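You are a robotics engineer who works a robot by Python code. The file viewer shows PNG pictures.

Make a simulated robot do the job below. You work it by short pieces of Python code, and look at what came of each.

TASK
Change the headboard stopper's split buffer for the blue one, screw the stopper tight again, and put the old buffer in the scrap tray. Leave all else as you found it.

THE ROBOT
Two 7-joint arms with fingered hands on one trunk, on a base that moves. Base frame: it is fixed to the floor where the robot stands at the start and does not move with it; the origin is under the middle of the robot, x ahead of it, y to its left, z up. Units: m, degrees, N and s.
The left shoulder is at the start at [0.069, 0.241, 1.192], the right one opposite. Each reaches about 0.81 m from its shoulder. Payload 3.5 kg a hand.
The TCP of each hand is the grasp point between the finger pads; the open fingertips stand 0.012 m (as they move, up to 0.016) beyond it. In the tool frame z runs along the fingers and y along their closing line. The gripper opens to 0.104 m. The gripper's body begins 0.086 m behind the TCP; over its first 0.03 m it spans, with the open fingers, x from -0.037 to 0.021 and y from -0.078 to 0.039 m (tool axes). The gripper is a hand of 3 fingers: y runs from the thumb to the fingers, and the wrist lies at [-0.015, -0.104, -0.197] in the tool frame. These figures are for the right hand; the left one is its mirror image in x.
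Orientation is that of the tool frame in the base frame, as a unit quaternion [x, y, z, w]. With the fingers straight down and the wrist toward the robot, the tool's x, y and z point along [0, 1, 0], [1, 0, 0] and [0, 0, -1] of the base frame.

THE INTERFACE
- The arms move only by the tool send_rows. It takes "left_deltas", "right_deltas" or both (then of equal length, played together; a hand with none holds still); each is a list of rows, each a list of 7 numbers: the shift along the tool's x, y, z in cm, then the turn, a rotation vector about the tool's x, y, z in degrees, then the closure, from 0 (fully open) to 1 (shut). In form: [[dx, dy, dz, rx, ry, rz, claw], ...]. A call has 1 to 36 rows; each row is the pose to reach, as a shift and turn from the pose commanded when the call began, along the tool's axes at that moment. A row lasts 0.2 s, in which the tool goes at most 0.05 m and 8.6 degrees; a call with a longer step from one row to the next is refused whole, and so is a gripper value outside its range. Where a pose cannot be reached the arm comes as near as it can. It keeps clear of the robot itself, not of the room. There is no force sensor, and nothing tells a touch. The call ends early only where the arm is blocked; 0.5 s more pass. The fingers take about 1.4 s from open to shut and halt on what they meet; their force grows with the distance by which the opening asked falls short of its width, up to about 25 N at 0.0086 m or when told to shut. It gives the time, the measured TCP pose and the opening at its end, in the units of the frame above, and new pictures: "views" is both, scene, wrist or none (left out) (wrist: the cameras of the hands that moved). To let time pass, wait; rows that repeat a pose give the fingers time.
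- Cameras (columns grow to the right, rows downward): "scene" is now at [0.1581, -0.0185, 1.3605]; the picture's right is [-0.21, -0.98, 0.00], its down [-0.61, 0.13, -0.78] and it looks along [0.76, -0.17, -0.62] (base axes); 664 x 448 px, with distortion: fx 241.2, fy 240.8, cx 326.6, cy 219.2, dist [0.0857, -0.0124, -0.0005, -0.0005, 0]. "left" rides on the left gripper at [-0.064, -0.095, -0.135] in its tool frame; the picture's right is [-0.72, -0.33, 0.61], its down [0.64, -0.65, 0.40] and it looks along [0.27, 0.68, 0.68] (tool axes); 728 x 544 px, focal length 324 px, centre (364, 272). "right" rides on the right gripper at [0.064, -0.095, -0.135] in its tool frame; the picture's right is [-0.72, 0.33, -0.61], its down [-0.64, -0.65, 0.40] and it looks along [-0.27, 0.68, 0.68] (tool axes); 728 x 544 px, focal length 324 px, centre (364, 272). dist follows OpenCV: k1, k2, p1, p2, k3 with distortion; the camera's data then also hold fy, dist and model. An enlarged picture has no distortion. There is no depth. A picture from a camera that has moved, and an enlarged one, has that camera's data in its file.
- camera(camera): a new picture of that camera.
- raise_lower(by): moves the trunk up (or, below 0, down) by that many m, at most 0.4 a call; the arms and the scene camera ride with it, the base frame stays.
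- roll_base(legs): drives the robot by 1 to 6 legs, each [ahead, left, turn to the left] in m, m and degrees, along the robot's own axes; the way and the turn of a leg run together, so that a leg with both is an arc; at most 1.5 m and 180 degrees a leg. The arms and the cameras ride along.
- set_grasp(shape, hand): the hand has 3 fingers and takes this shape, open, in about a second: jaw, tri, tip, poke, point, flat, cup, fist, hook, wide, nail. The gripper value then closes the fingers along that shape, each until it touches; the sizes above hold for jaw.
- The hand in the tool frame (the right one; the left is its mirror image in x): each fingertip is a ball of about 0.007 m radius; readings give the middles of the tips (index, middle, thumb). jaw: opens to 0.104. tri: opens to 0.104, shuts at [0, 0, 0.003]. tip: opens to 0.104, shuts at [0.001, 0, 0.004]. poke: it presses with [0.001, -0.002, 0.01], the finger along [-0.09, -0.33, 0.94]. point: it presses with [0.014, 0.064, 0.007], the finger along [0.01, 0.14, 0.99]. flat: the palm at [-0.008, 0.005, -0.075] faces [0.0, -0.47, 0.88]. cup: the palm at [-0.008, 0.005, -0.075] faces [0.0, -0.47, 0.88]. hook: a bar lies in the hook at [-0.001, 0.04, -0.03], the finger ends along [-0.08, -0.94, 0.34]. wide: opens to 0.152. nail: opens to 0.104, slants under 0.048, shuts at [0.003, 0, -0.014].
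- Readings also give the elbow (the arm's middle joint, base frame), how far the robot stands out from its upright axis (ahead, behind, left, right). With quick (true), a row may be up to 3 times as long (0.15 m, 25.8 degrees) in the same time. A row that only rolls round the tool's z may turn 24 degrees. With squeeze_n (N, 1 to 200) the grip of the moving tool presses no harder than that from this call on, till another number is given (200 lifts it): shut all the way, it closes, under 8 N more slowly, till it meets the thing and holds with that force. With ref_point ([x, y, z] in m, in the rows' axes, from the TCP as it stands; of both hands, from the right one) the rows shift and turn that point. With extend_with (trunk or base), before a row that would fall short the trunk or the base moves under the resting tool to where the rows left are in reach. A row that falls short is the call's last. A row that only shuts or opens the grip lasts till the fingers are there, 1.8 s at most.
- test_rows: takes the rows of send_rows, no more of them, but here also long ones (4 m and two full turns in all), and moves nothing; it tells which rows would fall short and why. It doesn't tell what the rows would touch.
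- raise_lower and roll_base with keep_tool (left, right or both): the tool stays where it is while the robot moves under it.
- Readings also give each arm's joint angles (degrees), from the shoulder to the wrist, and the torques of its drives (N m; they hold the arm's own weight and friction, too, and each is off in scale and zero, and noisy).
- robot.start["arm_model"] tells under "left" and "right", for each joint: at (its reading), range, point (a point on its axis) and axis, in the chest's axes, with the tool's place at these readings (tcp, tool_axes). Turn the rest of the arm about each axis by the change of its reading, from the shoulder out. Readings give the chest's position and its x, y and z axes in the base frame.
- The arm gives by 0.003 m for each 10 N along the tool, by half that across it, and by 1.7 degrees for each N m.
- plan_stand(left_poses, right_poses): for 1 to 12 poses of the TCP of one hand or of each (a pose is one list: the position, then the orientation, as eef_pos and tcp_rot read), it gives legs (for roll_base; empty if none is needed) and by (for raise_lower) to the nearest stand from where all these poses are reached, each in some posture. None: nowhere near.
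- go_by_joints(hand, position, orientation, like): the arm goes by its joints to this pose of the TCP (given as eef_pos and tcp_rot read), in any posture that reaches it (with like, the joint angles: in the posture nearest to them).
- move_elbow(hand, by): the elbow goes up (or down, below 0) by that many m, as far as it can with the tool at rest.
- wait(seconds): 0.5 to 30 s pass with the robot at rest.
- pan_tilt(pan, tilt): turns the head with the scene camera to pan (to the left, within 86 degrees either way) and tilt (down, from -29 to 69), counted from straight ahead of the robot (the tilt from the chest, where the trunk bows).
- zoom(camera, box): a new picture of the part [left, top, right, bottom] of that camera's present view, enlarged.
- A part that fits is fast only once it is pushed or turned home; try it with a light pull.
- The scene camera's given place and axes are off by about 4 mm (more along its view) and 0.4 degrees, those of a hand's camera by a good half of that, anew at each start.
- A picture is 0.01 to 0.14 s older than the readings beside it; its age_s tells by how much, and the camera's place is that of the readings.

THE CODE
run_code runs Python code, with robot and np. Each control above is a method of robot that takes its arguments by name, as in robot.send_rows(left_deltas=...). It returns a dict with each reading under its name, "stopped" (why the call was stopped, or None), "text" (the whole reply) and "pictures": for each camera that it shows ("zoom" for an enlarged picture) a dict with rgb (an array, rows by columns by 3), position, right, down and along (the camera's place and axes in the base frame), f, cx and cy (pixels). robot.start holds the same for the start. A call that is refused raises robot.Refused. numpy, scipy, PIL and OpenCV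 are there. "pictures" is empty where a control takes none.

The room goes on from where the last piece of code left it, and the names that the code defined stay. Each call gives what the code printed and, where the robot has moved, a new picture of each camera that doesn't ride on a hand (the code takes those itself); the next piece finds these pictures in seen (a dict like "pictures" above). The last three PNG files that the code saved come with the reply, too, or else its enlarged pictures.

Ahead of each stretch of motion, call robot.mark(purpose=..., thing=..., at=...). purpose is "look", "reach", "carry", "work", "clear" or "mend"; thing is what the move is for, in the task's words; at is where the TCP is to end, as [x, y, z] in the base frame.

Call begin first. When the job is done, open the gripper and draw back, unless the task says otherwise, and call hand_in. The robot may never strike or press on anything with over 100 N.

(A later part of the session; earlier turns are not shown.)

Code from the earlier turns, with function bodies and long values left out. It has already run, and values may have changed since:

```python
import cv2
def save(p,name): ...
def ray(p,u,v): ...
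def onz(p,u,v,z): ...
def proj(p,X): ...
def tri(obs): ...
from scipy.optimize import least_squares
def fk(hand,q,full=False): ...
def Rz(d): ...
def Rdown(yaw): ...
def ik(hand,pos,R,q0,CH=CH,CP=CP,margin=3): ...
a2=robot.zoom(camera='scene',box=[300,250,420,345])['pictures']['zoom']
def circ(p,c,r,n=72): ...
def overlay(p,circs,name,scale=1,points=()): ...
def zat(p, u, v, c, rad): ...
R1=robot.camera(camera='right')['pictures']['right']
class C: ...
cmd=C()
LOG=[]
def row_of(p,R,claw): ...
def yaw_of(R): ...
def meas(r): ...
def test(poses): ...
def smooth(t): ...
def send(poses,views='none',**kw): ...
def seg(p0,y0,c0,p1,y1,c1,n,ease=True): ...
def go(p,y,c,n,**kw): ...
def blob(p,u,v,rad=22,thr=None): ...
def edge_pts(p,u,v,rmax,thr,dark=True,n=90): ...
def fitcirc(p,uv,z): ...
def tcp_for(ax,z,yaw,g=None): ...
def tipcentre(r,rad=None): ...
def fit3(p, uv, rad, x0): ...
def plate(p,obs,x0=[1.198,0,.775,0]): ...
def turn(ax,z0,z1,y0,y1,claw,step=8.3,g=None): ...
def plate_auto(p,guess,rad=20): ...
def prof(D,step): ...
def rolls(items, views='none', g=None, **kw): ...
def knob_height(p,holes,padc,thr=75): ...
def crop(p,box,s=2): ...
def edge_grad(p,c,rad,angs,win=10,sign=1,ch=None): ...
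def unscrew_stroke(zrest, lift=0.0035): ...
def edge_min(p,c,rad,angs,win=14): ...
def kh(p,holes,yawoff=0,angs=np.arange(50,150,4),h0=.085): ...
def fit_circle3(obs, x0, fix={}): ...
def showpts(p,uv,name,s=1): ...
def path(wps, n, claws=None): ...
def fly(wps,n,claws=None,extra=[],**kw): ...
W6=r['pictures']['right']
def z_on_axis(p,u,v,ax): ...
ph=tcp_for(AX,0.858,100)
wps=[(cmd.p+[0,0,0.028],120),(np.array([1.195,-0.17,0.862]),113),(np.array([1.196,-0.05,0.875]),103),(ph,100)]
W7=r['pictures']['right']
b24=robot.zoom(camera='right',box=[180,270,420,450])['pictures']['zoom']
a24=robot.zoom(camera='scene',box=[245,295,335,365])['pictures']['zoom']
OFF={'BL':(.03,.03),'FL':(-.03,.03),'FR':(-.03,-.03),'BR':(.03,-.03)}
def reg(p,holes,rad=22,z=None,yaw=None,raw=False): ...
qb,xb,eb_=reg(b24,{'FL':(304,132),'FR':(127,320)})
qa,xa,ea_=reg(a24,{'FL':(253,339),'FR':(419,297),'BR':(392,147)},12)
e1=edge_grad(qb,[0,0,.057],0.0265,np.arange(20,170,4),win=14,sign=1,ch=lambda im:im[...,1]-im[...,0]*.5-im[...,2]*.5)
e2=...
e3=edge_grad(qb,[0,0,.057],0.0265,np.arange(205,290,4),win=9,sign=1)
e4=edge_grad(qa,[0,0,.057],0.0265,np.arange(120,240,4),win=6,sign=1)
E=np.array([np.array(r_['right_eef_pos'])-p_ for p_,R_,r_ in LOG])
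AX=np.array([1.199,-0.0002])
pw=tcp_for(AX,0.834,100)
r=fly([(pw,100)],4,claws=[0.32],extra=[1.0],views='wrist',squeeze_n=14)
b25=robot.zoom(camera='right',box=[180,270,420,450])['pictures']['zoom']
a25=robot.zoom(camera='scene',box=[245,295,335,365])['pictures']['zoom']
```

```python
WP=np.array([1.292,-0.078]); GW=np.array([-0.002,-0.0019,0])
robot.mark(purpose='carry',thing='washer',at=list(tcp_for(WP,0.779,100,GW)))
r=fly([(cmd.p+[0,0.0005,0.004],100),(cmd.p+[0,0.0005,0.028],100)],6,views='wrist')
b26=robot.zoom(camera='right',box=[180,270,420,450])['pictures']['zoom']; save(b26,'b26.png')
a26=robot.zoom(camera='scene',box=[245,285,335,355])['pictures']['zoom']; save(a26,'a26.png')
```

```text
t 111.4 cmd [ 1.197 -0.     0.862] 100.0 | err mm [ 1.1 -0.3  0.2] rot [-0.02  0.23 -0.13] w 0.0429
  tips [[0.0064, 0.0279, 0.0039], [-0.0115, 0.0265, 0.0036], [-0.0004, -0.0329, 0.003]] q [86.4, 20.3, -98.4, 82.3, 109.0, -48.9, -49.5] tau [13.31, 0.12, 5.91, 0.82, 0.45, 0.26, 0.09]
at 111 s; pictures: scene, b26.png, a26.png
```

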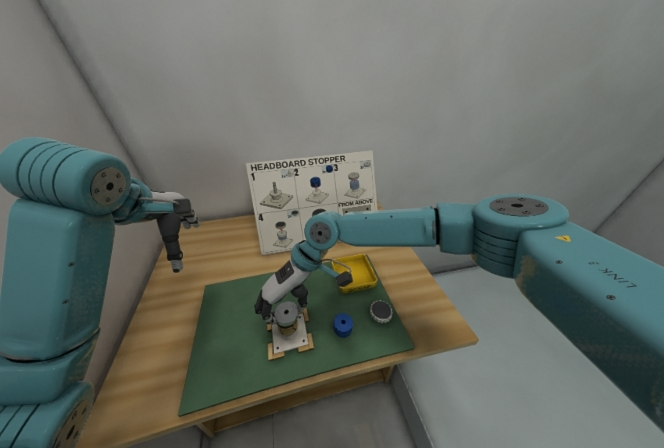

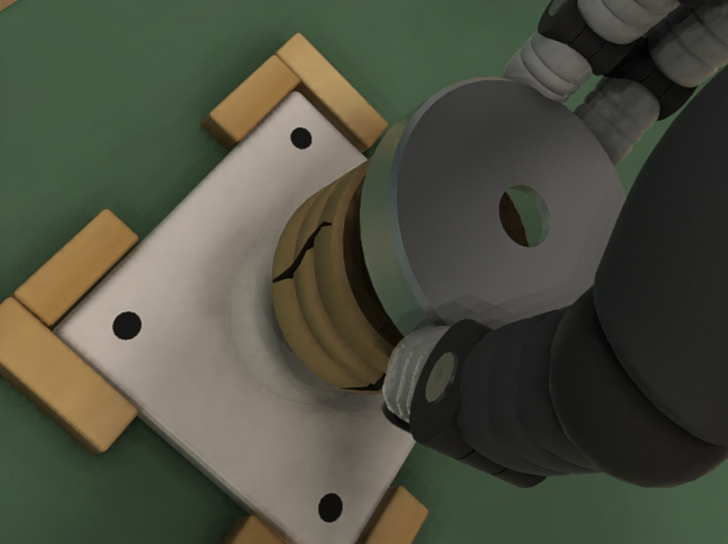

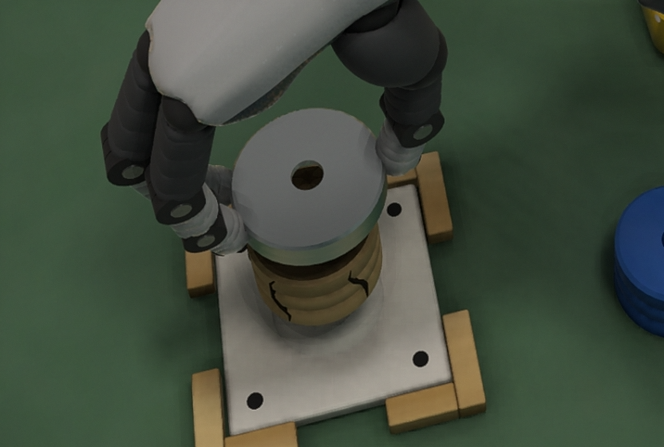

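```python
qb,xb,_=reg(b26,{'FL':(301,138),'FR':(127,325),'BR':(330,507)}); qa,xa,_=reg(a26,{'FL':(255,401),'FR':(420,358),'BR':(394,209)},12)
print(xb,xa,tri([(qb,524.5,215.5),(qa,307,174.5)]),meas(r)[0]-xb[:3])
WP=np.array([1.295,-0.072]); pw=tcp_for(WP,0.778,100,GW)
robot.mark(purpose='carry',thing='washer',at=list(pw))
wps=[(np.array([1.25,-0.04,0.862]),100),(pw+[-0.003,0.002,0.035],100),(pw+[0,0,0.006],100),(pw,100)]
r=fly(wps,12,views='wrist')
b27=robot.zoom(camera='right',box=[180,270,420,450])['pictures']['zoom']; save(b27,'b27.png')
a27=robot.zoom(camera='scene',box=[265,260,355,330])['pictures']['zoom']; save(a27,'a27.png')
```

```text
[ 1.1993 -0.0027  0.7764  2.1398] [ 1.1979 -0.0044  0.7733  1.943 ] (array([-0.00071703, -0.00128797,  0.08685473]), [np.float64(0.0002707231112255769), np.float64(0.0002707231112255485)]) [-0.0012  0.0024  0.0858]
t 113.9 cmd [ 1.2927 -0.0705  0.778 ] 100.0 | err mm [-0.8  0.1  3. ] rot [ 0.25 -0.21 -0.02] w 0.0429
  tips [[0.0064, 0.0279, 0.0039], [-0.0115, 0.0265, 0.0036], [-0.0004, -0.0329, 0.003]] q [75.1, 7.8, -88.2, 33.1, 118.2, -64.3, -88.9] tau [11.83, -1.0, 2.46, 0.4, 0.17, 0.06, -0.09]
at 114 s; pictures: scene, b27.png, a27.png
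```

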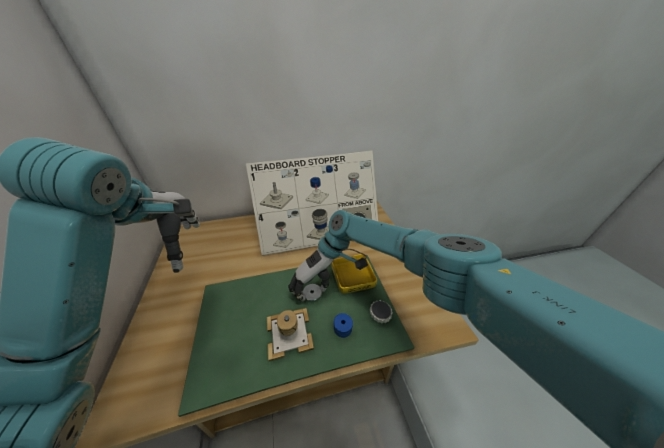

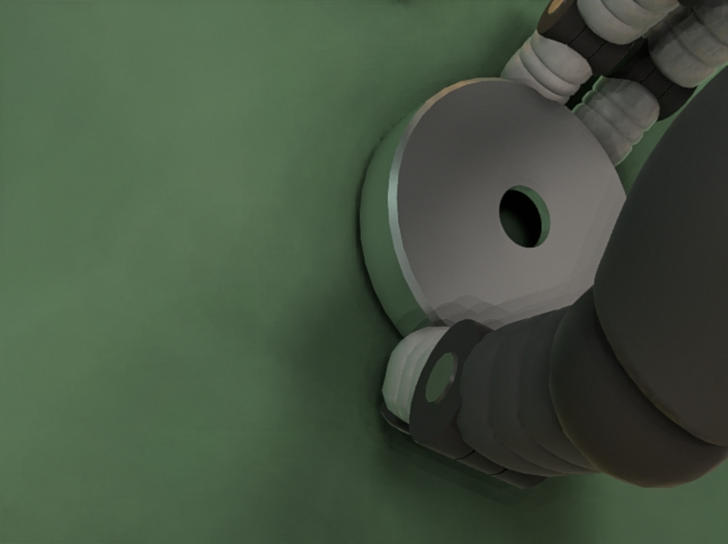

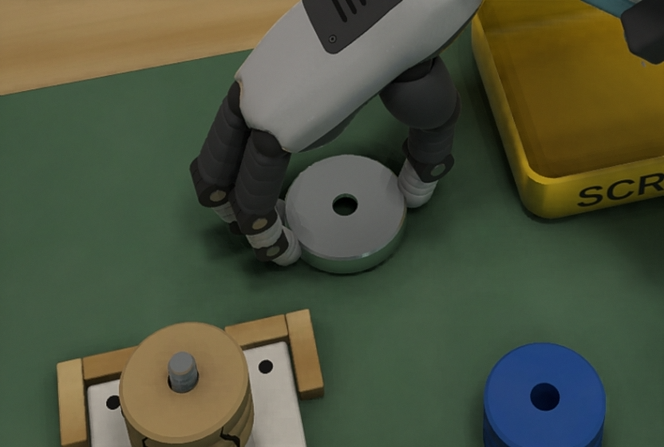

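```python
robot.mark(purpose='clear',thing='washer',at=list(cmd.p+[0,0,0.03]))
p=cmd.p+[0,0,0.002]
r=send([(p,cmd.R,1.0),(p,cmd.R,0.32)],views='wrist')
b28=robot.zoom(camera='right',box=[180,270,420,450])['pictures']['zoom']
WTCP=cmd.p.copy()
pb=tcp_for(AX,0.819,100)
robot.mark(purpose='reach',thing='split buffer',at=list(pb))
wps=[(cmd.p+[0,0,0.03],100),(np.array([1.262,-0.048,0.858]),100),(np.array([1.215,-0.012,0.868]),100),(pb+[0,0,0.028],100),(pb,100)]
r=fly(wps,14,claws=[.32,.32,.32,.32,.36],views='wrist')
b29=robot.zoom(camera='right',box=[180,250,440,445])['pictures']['zoom']; save(b29,'b29.png')
a29=robot.zoom(camera='scene',box=[245,280,350,365])['pictures']['zoom']; save(a29,'a29.png'); save(b28,'b28.png')
```

```text
t 115.6 cmd [ 1.2927 -0.0705  0.78  ] 100.0 | err mm [-0.8 -0.4  1. ] rot [ 0.02 -0.23 -0.02] w 0.0748
  tips [[0.0059, 0.0445, 0.0034], [-0.0104, 0.0498, 0.0026], [-0.0004, -0.0434, 0.003]] q [75.1, 7.9, -88.3, 33.5, 118.0, -64.1, -88.6] tau [13.91, -0.56, 2.87, 1.08, 0.47, 0.0, 0.1]
t 118.8 cmd [ 1.197e+00 -5.000e-04  8.190e-01] 100.0 | err mm [-0.  -0.2  0.8] rot [ 0.01 -0.11 -0.02] w 0.0659
  tips [[0.0063, 0.0405, 0.0043], [-0.0112, 0.0412, 0.0037], [0.0001, -0.0408, 0.0033]] q [81.5, 18.6, -99.4, 77.6, 107.9, -46.1, -53.9] tau [12.64, 0.09, 5.64, 1.16, 0.36, 0.29, 0.01]
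at 119 s; pictures: scene, b29.png, a29.png, b28.png
```

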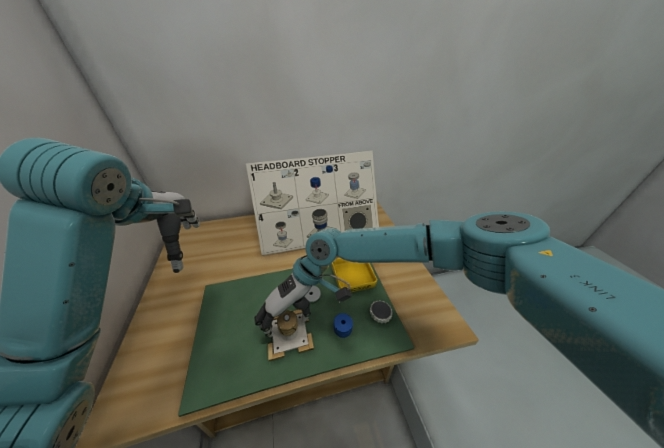

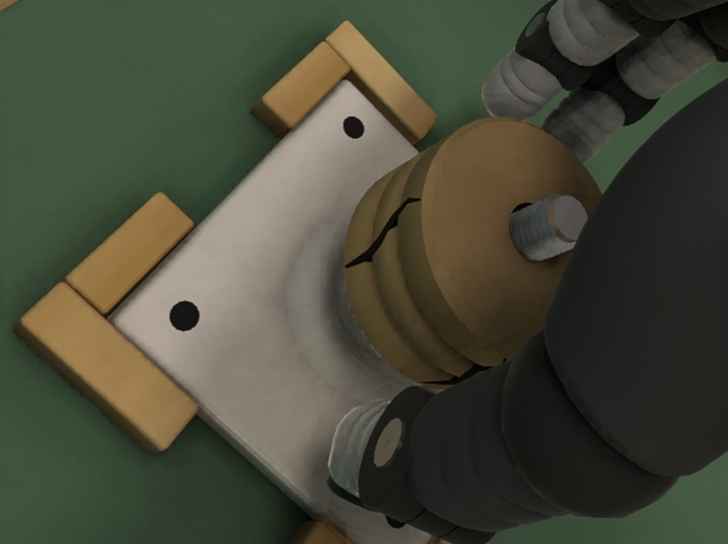

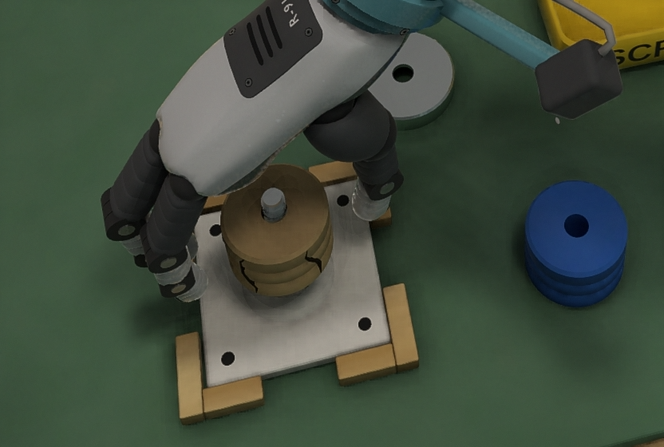

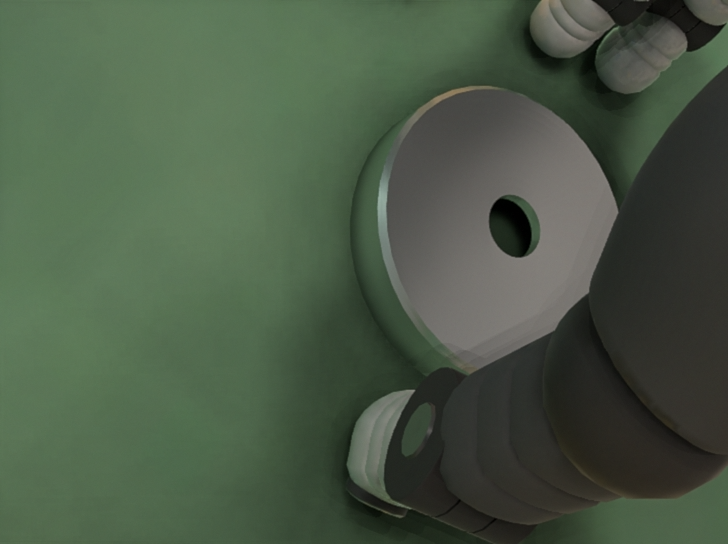

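```python
TRAY=np.array([1.326,-0.204])
robot.mark(purpose='carry',thing='split buffer',at=[1.324,-0.204,0.795])
p=cmd.p.copy()
poses=[(p,cmd.R,1.0)]+seg(p,100,1.0,p+[0,0,0.052],100,1.0,8)
r=send(poses,views='wrist',squeeze_n=10)
b30=robot.zoom(camera='right',box=[180,250,440,445])['pictures']['zoom']; save(b30,'b30.png')
a30=robot.zoom(camera='scene',box=[245,280,350,365])['pictures']['zoom']; save(a30,'a30.png')
print(tipcentre(r))
```

```text
t 122.2 cmd [ 1.197e+00 -5.000e-04  8.710e-01] 100.0 | err mm [-1.7  0.   0.9] rot [-0.1  -0.12 -0.02] w 0.0389
  tips [[0.008, 0.0262, 0.0042], [-0.0108, 0.0265, 0.0042], [0.0001, -0.0284, 0.0024]] q [87.4, 20.5, -98.4, 83.2, 109.0, -48.9, -48.6] tau [13.47, 0.17, 6.05, 0.63, 0.51, 0.33, 0.01]
[-0.00182447 -0.00025003  0.02821567]
at 122 s; pictures: scene, b30.png, a30.png
```

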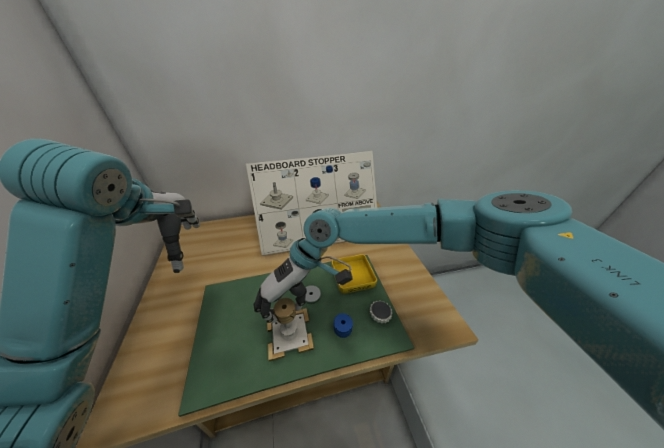

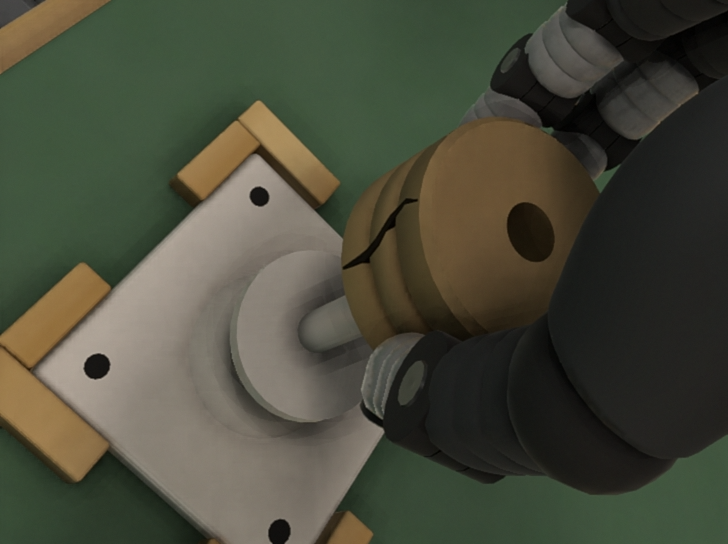

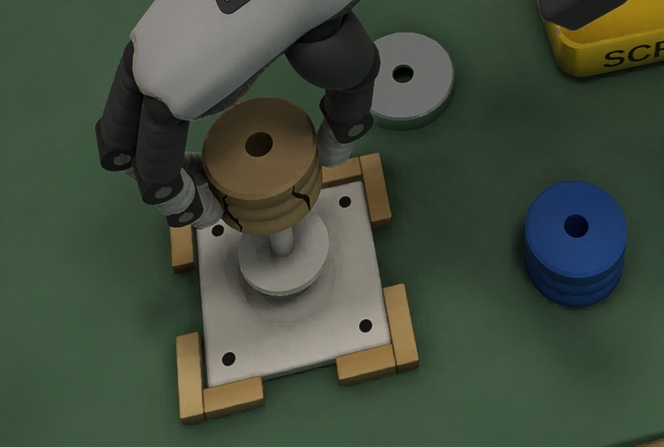

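```python
qb,xb,_=reg(b30,{'FL':(259,196),'FR':(97,366),'BR':(279,531)},18); qa,xa,_=reg(a30,{'FL':(229,358),'FR':(365,326),'BR':(345,202),'BL':(218,230)},10)
print(xb,xa,'hole',tri([(qb,530.5,232),(qa,259,144.5)]),meas(r)[0]-xb[:3])
e1=edge_grad(qb,[0,0,.0225],0.02,np.arange(185,350,5),win=12,sign=-1); e2=edge_grad(qa,[0,0,.0225],0.02,np.arange(120,260,5),win=8,sign=-1)
showpts(qb,e1,'o.png'); print(fit_circle3([(qb,e1),(qa,e2)],[0,0,.0225,.02]))
for u,v in [((228,217),(199,49)),((304,279),(355,22)),((250,353),(414,150)),((160,287),(243,184))]:
    print(tri([(R1,*u),(a2,*v)])[0].round(4), onz(R1,*u,0.794).round(4))
u=proj(W6,[1.272,-0.15,0.794]); print(u, onz(W6,497,395,0.794))
print(zat(a2,330,204,[1.272,-0.205],0),zat(a2,328,172,[1.272,-0.205],0))
```

```text
[ 1.1998 -0.003   0.7763  1.4829] [ 1.1976 -0.0049  0.773   1.3964] hole (array([-0.00052709,  0.00192838,  0.10908258]), [np.float64(4.643201106505512e-05), np.float64(4.643201106504862e-05)]) [-0.0045  0.0025  0.0956]
(array([0.001 , 0.0006, 0.0197, 0.0193]), np.float64(0.18))
[ 1.365  -0.15    0.8115] [ 1.3782 -0.1472  0.794 ]
[ 1.3623 -0.2512  0.816 ] [ 1.3791 -0.2553  0.794 ]
[ 1.2581 -0.2483  0.8216] [ 1.27   -0.2524  0.794 ]
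[ 1.2702 -0.1542  0.7996] [ 1.2718 -0.1539  0.794 ]
[491.67940876 388.47614816] [ 1.27794744 -0.14804967  0.794     ]
0.7643450529244143 0.7945594268378389
at 122 s; pictures: o.png
```

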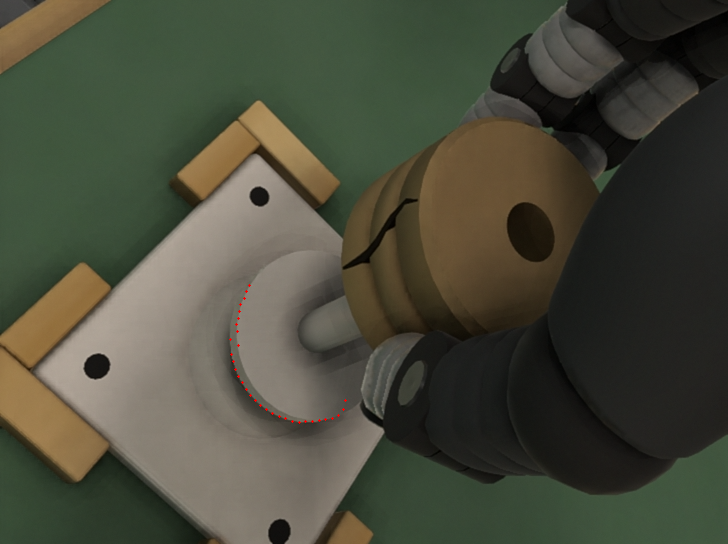

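```python
print('spindle base',tri([(qb,325,326),(qa,284,246)]))
TRAY=np.array([1.3225,-0.2045]); pt=tcp_for(TRAY,0.789,45)
wps=[(np.array([1.25,-0.085,0.875]),80),(pt+[-0.004,0.008,0.055],48),(pt+[0,0,0.025],45),(pt,45)]
test(wps)
robot.mark(purpose='carry',thing='split buffer',at=list(pt))
r=fly(wps,15,views='wrist')
b31=robot.zoom(camera='right',box=[160,200,500,455])['pictures']['zoom']; save(b31,'b31.png')
a31=robot.zoom(camera='scene',box=[305,235,405,305])['pictures']['zoom']; save(a31,'a31.png')
```

```text
spindle base (array([-0.0009474 ,  0.00012209,  0.03057162]), [np.float64(0.0010095785369972693), np.float64(0.0010095785369973183)])
every row is in reach
right fingertips at the last pose, as now bent (base frame): [[1.334, -0.18, 0.785], [1.347, -0.192, 0.785], [1.301, -0.223, 0.786]]
t 126.1 cmd [ 1.3211 -0.2031  0.789 ] 45.0 | err mm [-0.7 -0.5 -0.3] rot [ 0.06 -0.15 -0.03] w 0.0388
  tips [[0.008, 0.0262, 0.0042], [-0.0108, 0.0265, 0.0042], [0.0001, -0.0284, 0.0024]] q [82.1, 37.8, -105.3, 72.2, 95.4, -26.2, -15.5] tau [12.67, 1.45, 5.51, -0.05, 0.23, 0.63, 0.0]
at 126 s; pictures: scene, b31.png, a31.png
```

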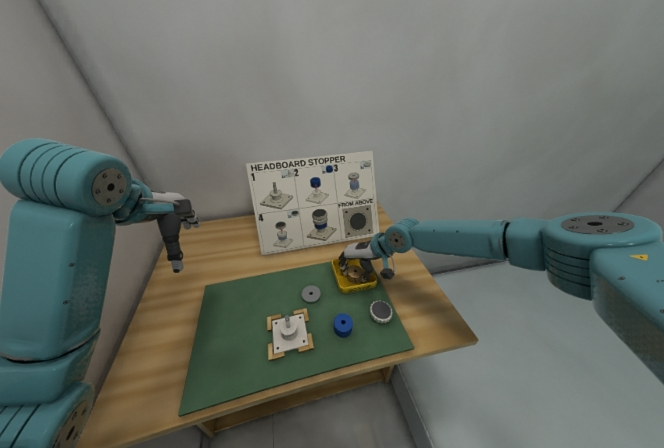

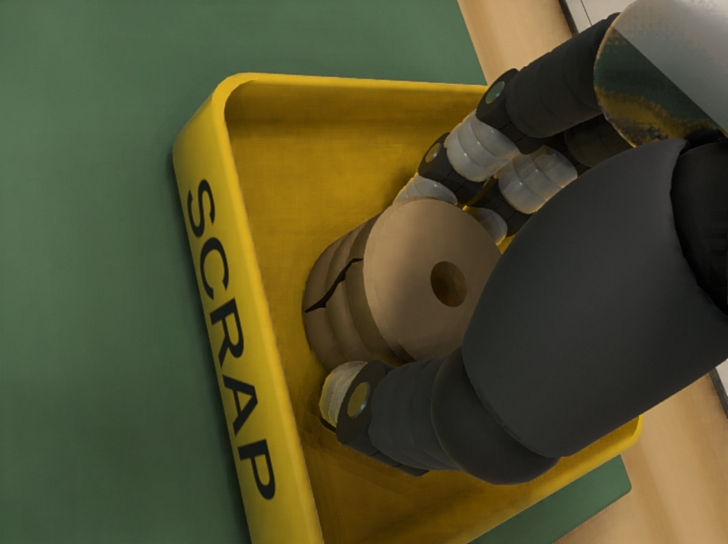

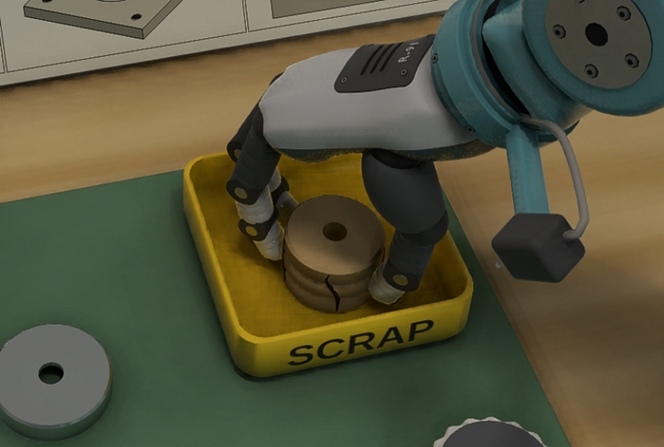

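```python
a32=robot.zoom(camera='scene',box=[255,303,325,360])['pictures']['zoom']; save(a32,'a32.png')
robot.mark(purpose='clear',thing='split buffer',at=list(cmd.p+[0,0,0.045]))
p=cmd.p-[0,0,0.002]
r=send([(p,cmd.R,1.0),(p,cmd.R,0.47)])
BL=np.array([1.181,-0.1318]); pb=tcp_for(BL,0.815,100)
robot.mark(purpose='reach',thing='blue buffer',at=list(tcp_for(BL,0.787,100)))
wps=[(cmd.p+[0,0,0.04],45),(np.array([1.27,-0.178,0.848]),65),(pb+[0.008,-0.004,0.02],96),(pb,100)]
r=fly(wps,14,claws=[.47,.4,.36,.36],views='wrist')
b33=robot.zoom(camera='right',box=[200,260,440,440])['pictures']['zoom']; save(b33,'b33.png')
a33=robot.zoom(camera='scene',box=[300,250,420,345])['pictures']['zoom']; save(a33,'a33.png')
```

```text
t 127.4 cmd [ 1.3211 -0.2031  0.787 ] 45.0 | err mm [-0.3  0.5 -0.1] rot [ 0.06 -0.15 -0.03] w 0.0539
  tips [[0.0078, 0.0342, 0.0048], [-0.0117, 0.0335, 0.0039], [0.0002, -0.0362, 0.0027]] q [81.8, 37.5, -105.2, 71.7, 95.6, -26.1, -15.9] tau [12.75, 0.82, 5.33, 0.16, 0.14, 0.52, 0.04]
t 131.0 cmd [ 1.179  -0.1321  0.815 ] 100.0 | err mm [ 0.3  1.1 -0.1] rot [ 0.25 -0.21  0.1 ] w 0.0666
  tips [[0.0058, 0.0399, 0.0043], [-0.0109, 0.0401, 0.0039], [-0.0001, -0.041, 0.0027]] q [81.2, 40.3, -99.9, 90.8, 111.7, -47.8, -65.2] tau [11.77, 1.06, 5.01, 1.21, 0.34, 0.27, 0.09]
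at 131 s; pictures: scene, a32.png, b33.png, a33.png
```

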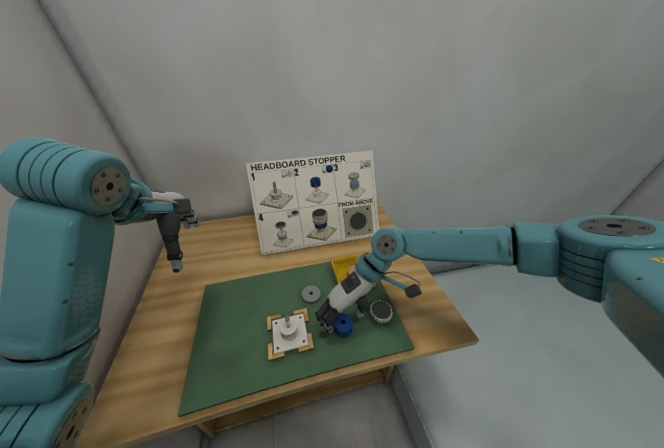

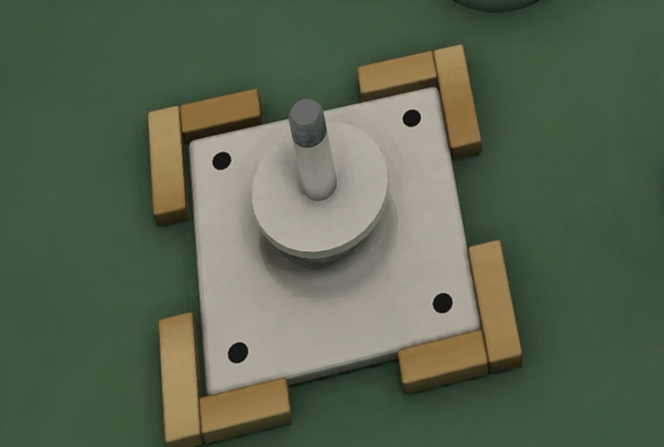

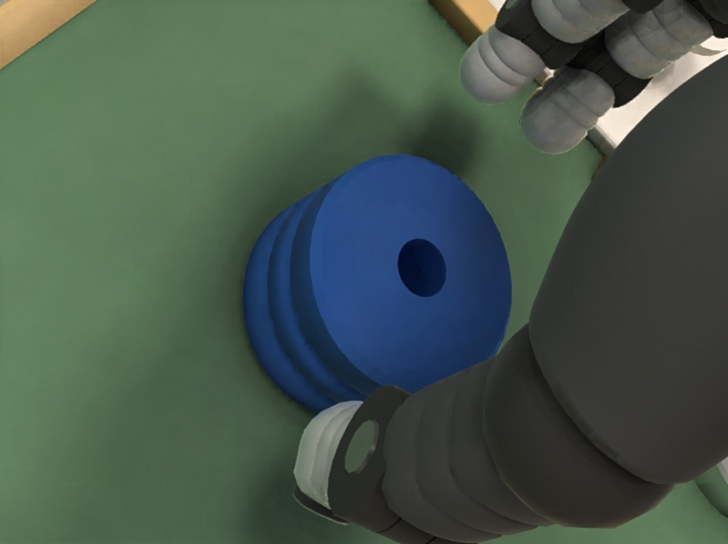

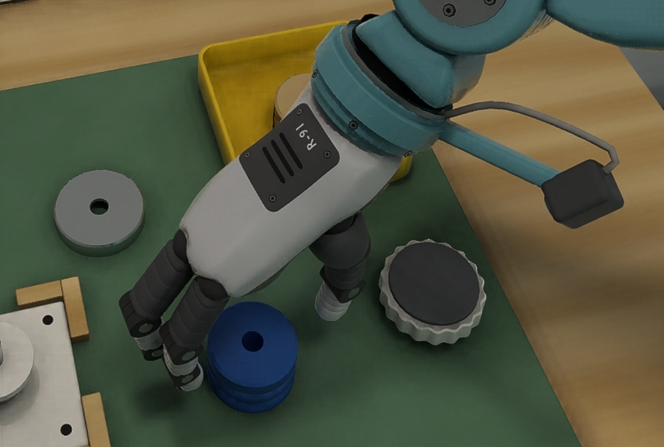

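```python
def shifted(p,d): q=dict(p); q['position']=np.array(p['position'])+d; return q
DS=np.array([0.0016,0.0019,0.003])
X,e=tri([(b33,421.5,267.5),(shifted(a33,DS),252.3,341.5)]); print(X,e)
qa,xa,ee=reg(a32,{'FL':(238,352),'FR':(442,303),'BR':(411,118),'BL':(222,161)},15); print(xa,ee,'spindle top',z_on_axis(qa,306.5,112,[0,0]),'flange',z_on_axis(qa,320,186.5,[0,0]))
print('blue bottom',zat(b33,247,318,X,0.0225))
```

```text
[ 1.18148323 -0.13220609  0.80049526] [np.float64(0.0003706263878472681), np.float64(0.00037062638784787733)]
[ 1.1976 -0.0049  0.7729  1.3763] 0.22 spindle top [ 0.     -0.0001  0.0673] flange [-0.      0.0001  0.0259]
blue bottom 0.7730169031389476
at 131 s; pictures: none, as the robot has not moved
```

```python
BL=np.array([1.1812,-0.1318]); pb=tcp_for(BL,0.790,100)
robot.mark(purpose='reach',thing='blue buffer',at=list(pb))
r=fly([(pb,100)],4,claws=[0.4],extra=[1.0],squeeze_n=12)
gc=tipcentre(r); print(gc)
assert 0.03<r['right_grip_width']<0.046
AX=np.array([1.1987,-0.001]); GB=np.array([-0.002,gc[1],0])
ph=tcp_for(AX,0.868,100,GB)
robot.mark(purpose='carry',thing='blue buffer',at=list(tcp_for(AX,0.8215,100,GB)))
wps=[(cmd.p+[0,0,0.035],100),(np.array([1.187,-0.085,0.872]),100),(ph+[0,-0.008,0.008],100),(ph,100)]
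r=fly(wps,12,views='wrist')
b34=robot.zoom(camera='right',box=[180,250,440,445])['pictures']['zoom']; save(b34,'b34.png')
a34=robot.zoom(camera='scene',box=[245,285,340,360])['pictures']['zoom']; save(a34,'a34.png')
print(tipcentre(r))
```

```text
t 133.7 cmd [ 1.1792 -0.1321  0.79  ] 100.0 | err mm [ 0.5 -1.1 -0.1] rot [ 0.25 -0.21 -0.02] w 0.0384
  tips [[0.0072, 0.0256, 0.0047], [-0.0114, 0.0263, 0.0038], [0.0, -0.0289, 0.0033]] q [77.9, 38.9, -99.5, 87.5, 111.4, -46.8, -68.1] tau [11.42, 1.23, 5.32, 1.01, 0.43, 0.24, 0.02]
[-0.00310537 -0.00076415  0.0283067 ]
t 136.6 cmd [ 1.1966e+00 -6.0000e-04  8.6800e-01] 100.0 | err mm [ 1.3 -0.3 -0.9] rot [ 0.01 -0.11 -0.13] w 0.0377
  tips [[0.0066, 0.0247, 0.0044], [-0.0114, 0.0263, 0.0038], [0.0, -0.0289, 0.0033]] q [86.9, 20.7, -98.5, 83.0, 109.2, -48.7, -49.4] tau [12.77, -0.11, 5.76, 1.18, 0.34, 0.46, 0.04]
[-0.00476506 -0.00110691  0.02819861]
at 137 s; pictures: scene, b34.png, a34.png
```

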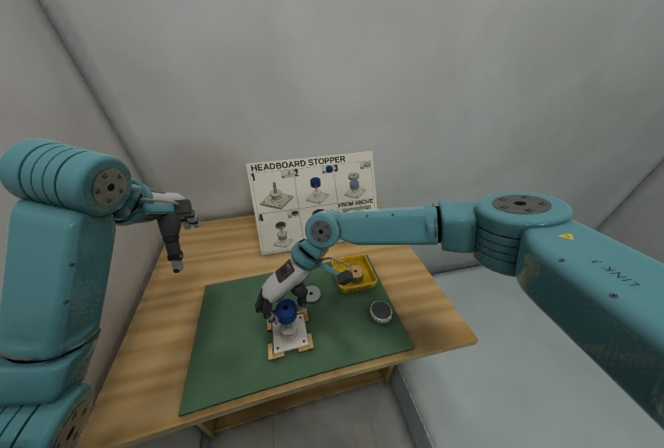

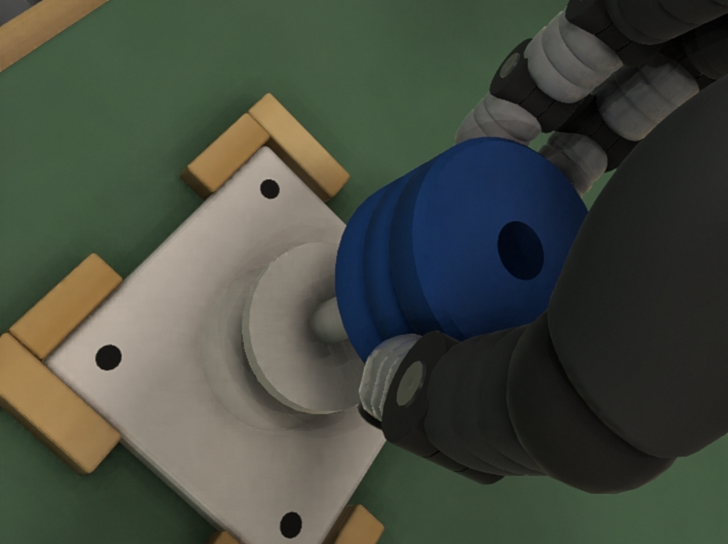

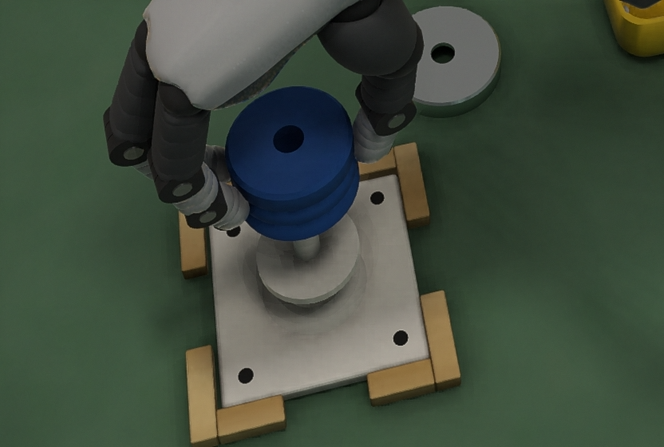

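```python
blue=lambda im: im[...,2]-im[...,0]*0.5-im[...,1]*0.5
def blobch(p,u,v,rad,ch):
    g=cv2.GaussianBlur(ch(np.asarray(p['rgb']).astype(np.float32)),(0,0),0.8); y0,x0=int(v-rad),int(u-rad); sub=g[y0:y0+2*rad+1,x0:x0+2*rad+1]
    border=np.median(np.r_[sub[0],sub[-1],sub[:,0],sub[:,-1]]); thr=0.35*g[int(v),int(u)]+0.65*border
    n,lab=cv2.connectedComponents((sub<thr).astype(np.uint8)); m=(lab==lab[rad,rad]).astype(np.uint8)
    c=max(cv2.findContours(m,cv2.RETR_EXTERNAL,cv2.CHAIN_APPROX_NONE)[0],key=len); el=cv2.fitEllipse(c)
    return el[0][0]+x0,el[0][1]+y0,el[1]
qb,xb,e1=reg(b34,{'FL':(270,188),'FR':(108,357),'BR':(291,525)},18); qa,xa,e2=reg(a34,{'FL':(246,376),'FR':(401,338),'BR':(377,198)},11)
hb_=blobch(b34,520,250,40,lambda im:im[...,2]); ha_=blobch(a34,288,139,22,lambda im:im[...,2]); print(hb_,ha_)
Xh,e=tri([(qb,*hb_[:2]),(qa,*ha_[:2])]); print(xb,e1,xa,e2,'hole',Xh.round(4),e)
c=[Xh[0],Xh[1],Xh[2]-0.025]
e1=edge_grad(qb,c,0.0225,np.arange(215,275,3),win=12,sign=-1,ch=blue); e2=edge_grad(qa,c,0.0225,np.arange(150,255,4),win=8,sign=-1,ch=blue)
e3=edge_grad(qb,Xh-[0,0,.002],0.0225,np.arange(95,165,3),win=12,sign=-1,ch=blue); e4=edge_grad(qa,Xh-[0,0,.002],0.0225,np.arange(-70,70,4),win=8,sign=-1,ch=blue)
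showpts(qb,np.vstack([e1,e3]),'o.png'); showpts(qa,np.vstack([e2,e4]),'o2.png')
print('top',fit_circle3([(qb,e3),(qa,e4)],[*Xh,.0225],fix={'z':Xh[2]-.002}))
print('low',fit_circle3([(qb,e1),(qa,e2)],[*c,.0225],fix={'z':c[2],'r':.0228}))
print('hole r', np.linalg.norm(onz(qa,ha_[0]-max(ha_[2])/2,ha_[1],Xh[2])-onz(qa,ha_[0]+max(ha_[2])/2,ha_[1],Xh[2])))
# spindle axis bias check in these same registrations
overlay(qb,[([0,0,.0259],.0195),([0,0,.0259],.005)],'o3.png')
```

```text
(520.4615364074707, 250.69863510131836, (43.044219970703125, 60.544944763183594)) (288.17398262023926, 138.2523708343506, (26.080032348632812, 31.19336700439453))
[ 1.1993 -0.0027  0.7762  1.5691] 0.13 [ 1.1973 -0.0049  0.7735  1.386 ] 0.1 hole [ 0.0022 -0.0004  0.1002] [np.float64(0.00026200498066104226), np.float64(0.0002620049806610736)]
top (array([ 0.002 , -0.0005,  0.0982,  0.0232]), np.float64(0.08))
low (array([ 0.0001, -0.0008,  0.0752,  0.0228]), np.float64(0.13))
hole r 0.011267837501524415
at 137 s; pictures: o.png, o2.png, o3.png
```

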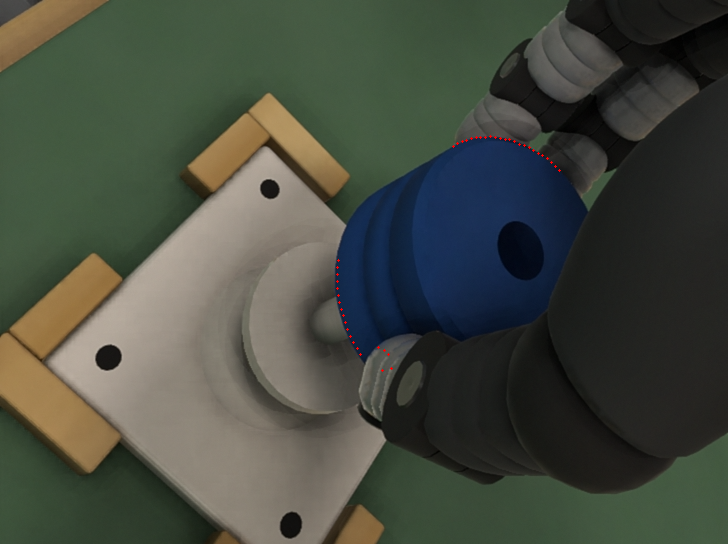

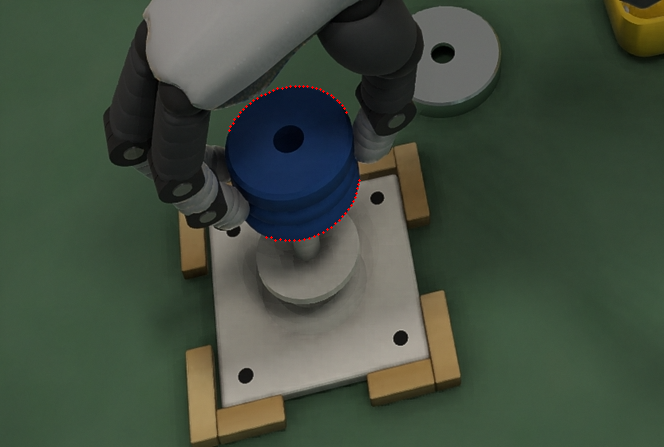

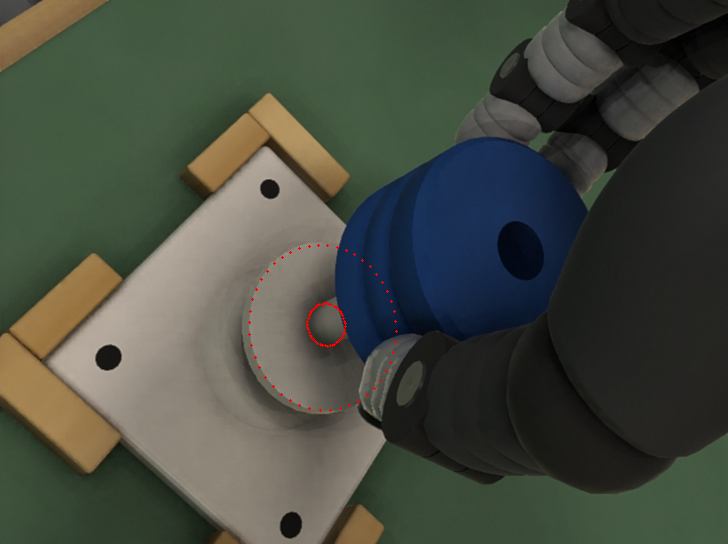

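```python
q1=b33; q2=shifted(a33,DS)
h1=blobch(b33,421,267,40,lambda im:im[...,2]); h2=blobch(a33,252,341,18,lambda im:im[...,2]); X0,e=tri([(q1,*h1[:2]),(q2,*h2[:2])]); print(X0,e)
c0=X0-[0,0,.025]
f1=edge_grad(q1,c0,0.0225,np.arange(215,310,3),win=12,sign=-1,ch=blue); f2=edge_grad(q2,c0,0.0225,np.arange(130,230,4),win=6,sign=-1,ch=blue)
print(fit_circle3([(q1,f1),(q2,f2)],[*c0,.0225],fix={'x':X0[0],'y':X0[1]}), fit_circle3([(q1,f1),(q2,f2)],[*c0,.0225],fix={'z':c0[2],'r':.0228}))
x,_=fit_circle3([(q1,f1),(q2,f2)],[*c0,.0225],fix={'x':X0[0],'y':X0[1]})
print('held low',fit_circle3([(qb,e1[:15]),(qa,e2)],[*c,.0225],fix={'z':Xh[2]+x[2]-X0[2],'r':x[3]}), x[2]-X0[2])
print('scene only',fit_circle3([(qa,e2)],[*c,.0225],fix={'z':Xh[2]+x[2]-X0[2],'r':x[3]}))
showpts(q1,f1,'o.png')
```

```text
[ 1.18160106 -0.13219819  0.80061977] [np.float64(0.000530265309109874), np.float64(0.0005302653091100933)]
(array([ 1.1816, -0.1322,  0.7708,  0.0223]), np.float64(0.3)) (array([ 1.1804, -0.1339,  0.7756,  0.0228]), np.float64(0.27))
held low (array([ 0.0022, -0.0003,  0.0703,  0.0223]), np.float64(0.19)) -0.029819767278147058
scene only (array([ 0.0022, -0.0008,  0.0703,  0.0223]), np.float64(0.08))
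at 137 s; pictures: o.png
```

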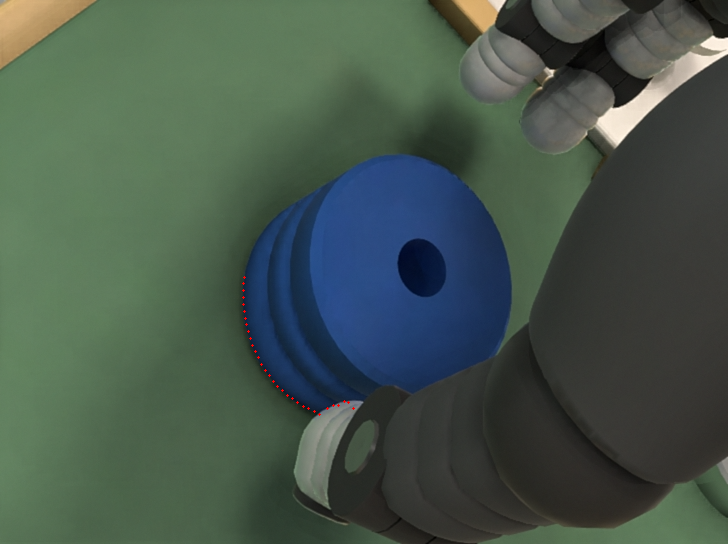

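```python
p=cmd.p+[-0.0023,0.0004,0]
poses=[(p,cmd.R,1.0),(p-[0,0,.001],cmd.R,1.0),(p-[0,0,.004],cmd.R,1.0),(p-[0,0,.008],cmd.R,1.0)]
r=send(poses,views='wrist')
b35=robot.zoom(camera='right',box=[180,250,440,445])['pictures']['zoom']; save(b35,'b35.png')
a35=robot.zoom(camera='scene',box=[245,285,340,360])['pictures']['zoom']; save(a35,'a35.png')
```

```text
t 137.8 cmd [ 1.1943e+00 -2.0000e-04  8.6000e-01] 100.0 | err mm [-1.1 -1.3 -0.3] rot [ 0.01 -0.11 -0.13] w 0.0377
  tips [[0.0066, 0.0247, 0.0044], [-0.0114, 0.0263, 0.0038], [0.0, -0.0289, 0.0033]] q [86.1, 20.6, -98.8, 83.1, 108.3, -48.0, -49.3] tau [12.56, -0.62, 5.69, 0.84, 0.39, 0.45, 0.08]
at 138 s; pictures: scene, b35.png, a35.png
```

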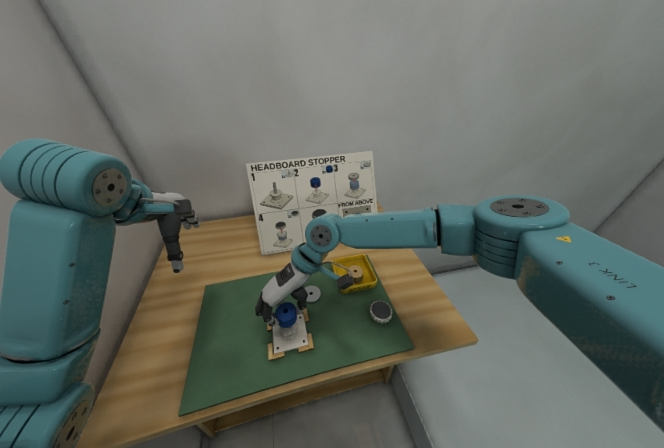

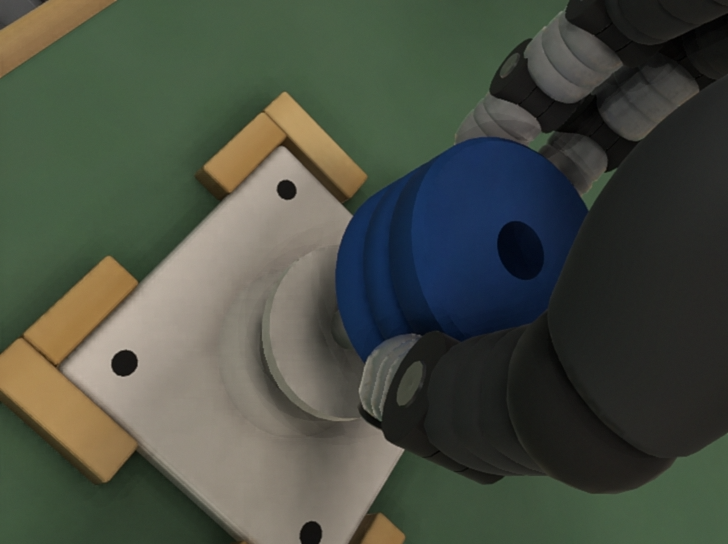

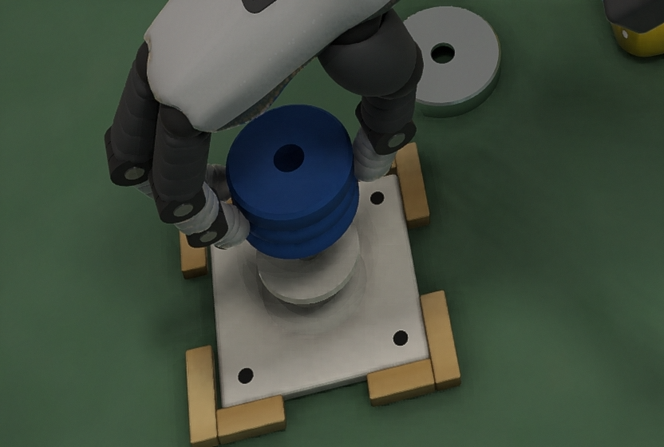

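```python
qb,xb,e1=reg(b35,{'FL':(287,189),'FR':(124,363)},18); qa,xa,e2=reg(a35,{'FL':(246,376),'FR':(401,338),'BR':(377,198)},11)
hb_=blobch(b35,520,250,40,lambda im:im[...,2]); ha_=blobch(a35,288,158,22,lambda im:im[...,2])
Xh,e=tri([(qb,*hb_[:2]),(qa,*ha_[:2])]); print(xb,xa,'hole',Xh.round(4),e)
p=cmd.p.copy(); p[2]=0.8232; p[:2]+=np.clip(-(Xh[:2]+[0.0005,0])*0.7,-.001,.001)
r=fly([(p,100)],8,views='wrist')
b36=robot.zoom(camera='right',box=[180,250,440,445])['pictures']['zoom']; save(b36,'b36.png')
a36=robot.zoom(camera='scene',box=[245,285,340,360])['pictures']['zoom']; save(a36,'a36.png')
```

```text
[ 1.1994 -0.0026  0.7763  1.5084] [ 1.1975 -0.0048  0.7732  1.3625] hole [-0.0007  0.0005  0.0928] [np.float64(0.00027821539538284675), np.float64(0.0002782153953828395)]
t 139.7 cmd [ 1.1944e+00 -6.0000e-04  8.2320e-01] 100.0 | err mm [-0.6  0.1  0.7] rot [ 0.12 -0.1  -0.13] w 0.0376
  tips [[0.0066, 0.0247, 0.0044], [-0.0114, 0.0263, 0.0038], [0.0006, -0.0292, 0.0033]] q [82.1, 19.0, -99.8, 78.8, 108.1, -45.9, -53.3] tau [11.39, -0.78, 4.87, 0.85, 0.22, 0.31, 0.03]
at 140 s; pictures: scene, b36.png, a36.png
```

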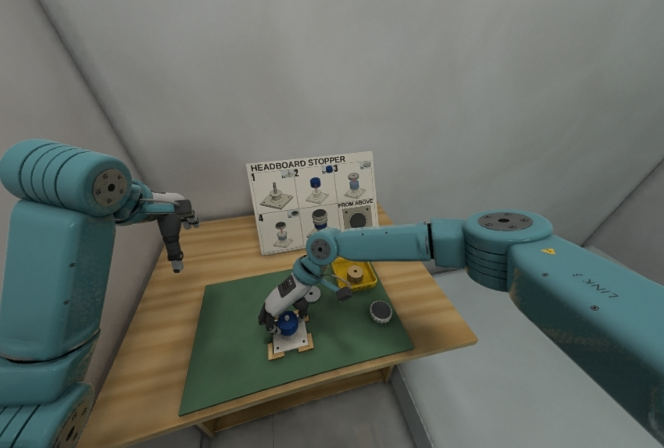

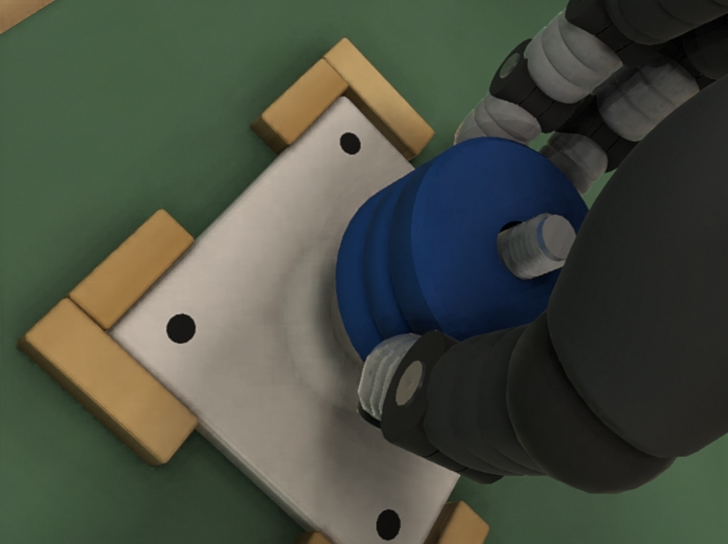

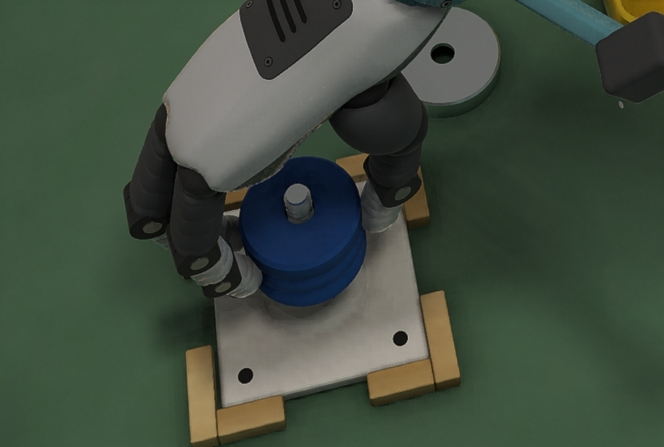

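```python
Wc=onz(b28,514,226,0.7793); print(Wc, tri([(b28,514,226),(shifted(a33,DS),99,206.5)]))
robot.mark(purpose='clear',thing='blue buffer',at=list(cmd.p+[0,0,0.04]))
r=send([(cmd.p+[0,0,0.0005],cmd.R,0.36)])
WP=np.array([1.2938,-0.0725]); pw=tcp_for(WP,0.795,100)
robot.mark(purpose='reach',thing='washer',at=list(tcp_for(WP,0.78,100)))
wps=[(cmd.p+[0,0,0.036],100),(np.array([1.24,-0.035,0.866]),100),(pw+[-0.003,0.002,0.03],100),(pw,100)]
r=fly(wps,12,claws=[.36,.34,.34,.34],views='wrist')
b37=robot.zoom(camera='right',box=[180,270,420,450])['pictures']['zoom']; save(b37,'b37.png')
a37=robot.zoom(camera='scene',box=[255,270,350,365])['pictures']['zoom']; save(a37,'a37.png')
```

```text
[ 1.29358599 -0.07411698  0.7793    ] (array([ 1.29502632, -0.07088456,  0.77462351]), [np.float64(0.0002571059699837936), np.float64(0.0002571059699835604)])
t 141.1 cmd [ 1.1944e+00 -6.0000e-04  8.2370e-01] 100.0 | err mm [-0.6  0.1 -0.1] rot [ 0.12 -0.1  -0.13] w 0.067
  tips [[0.0065, 0.039, 0.0038], [-0.0113, 0.0387, 0.0041], [-0.0004, -0.0416, 0.0035]] q [82.1, 19.0, -99.8, 78.8, 108.1, -45.9, -53.2] tau [12.97, -0.3, 5.54, 0.95, 0.39, 0.28, 0.06]
t 143.9 cmd [ 1.2918 -0.0728  0.795 ] 100.0 | err mm [-0.9  0.4  0.3] rot [ 0.12 -0.1  -0.13] w 0.069
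  tips [[0.0067, 0.0406, 0.0047], [-0.0102, 0.0411, 0.0042], [-0.0004, -0.0416, 0.0035]] q [76.5, 10.5, -88.6, 38.6, 117.8, -64.0, -85.6] tau [14.06, -0.64, 3.34, 1.11, 0.45, 0.13, 0.08]
at 144 s; pictures: scene, b37.png, a37.png
```

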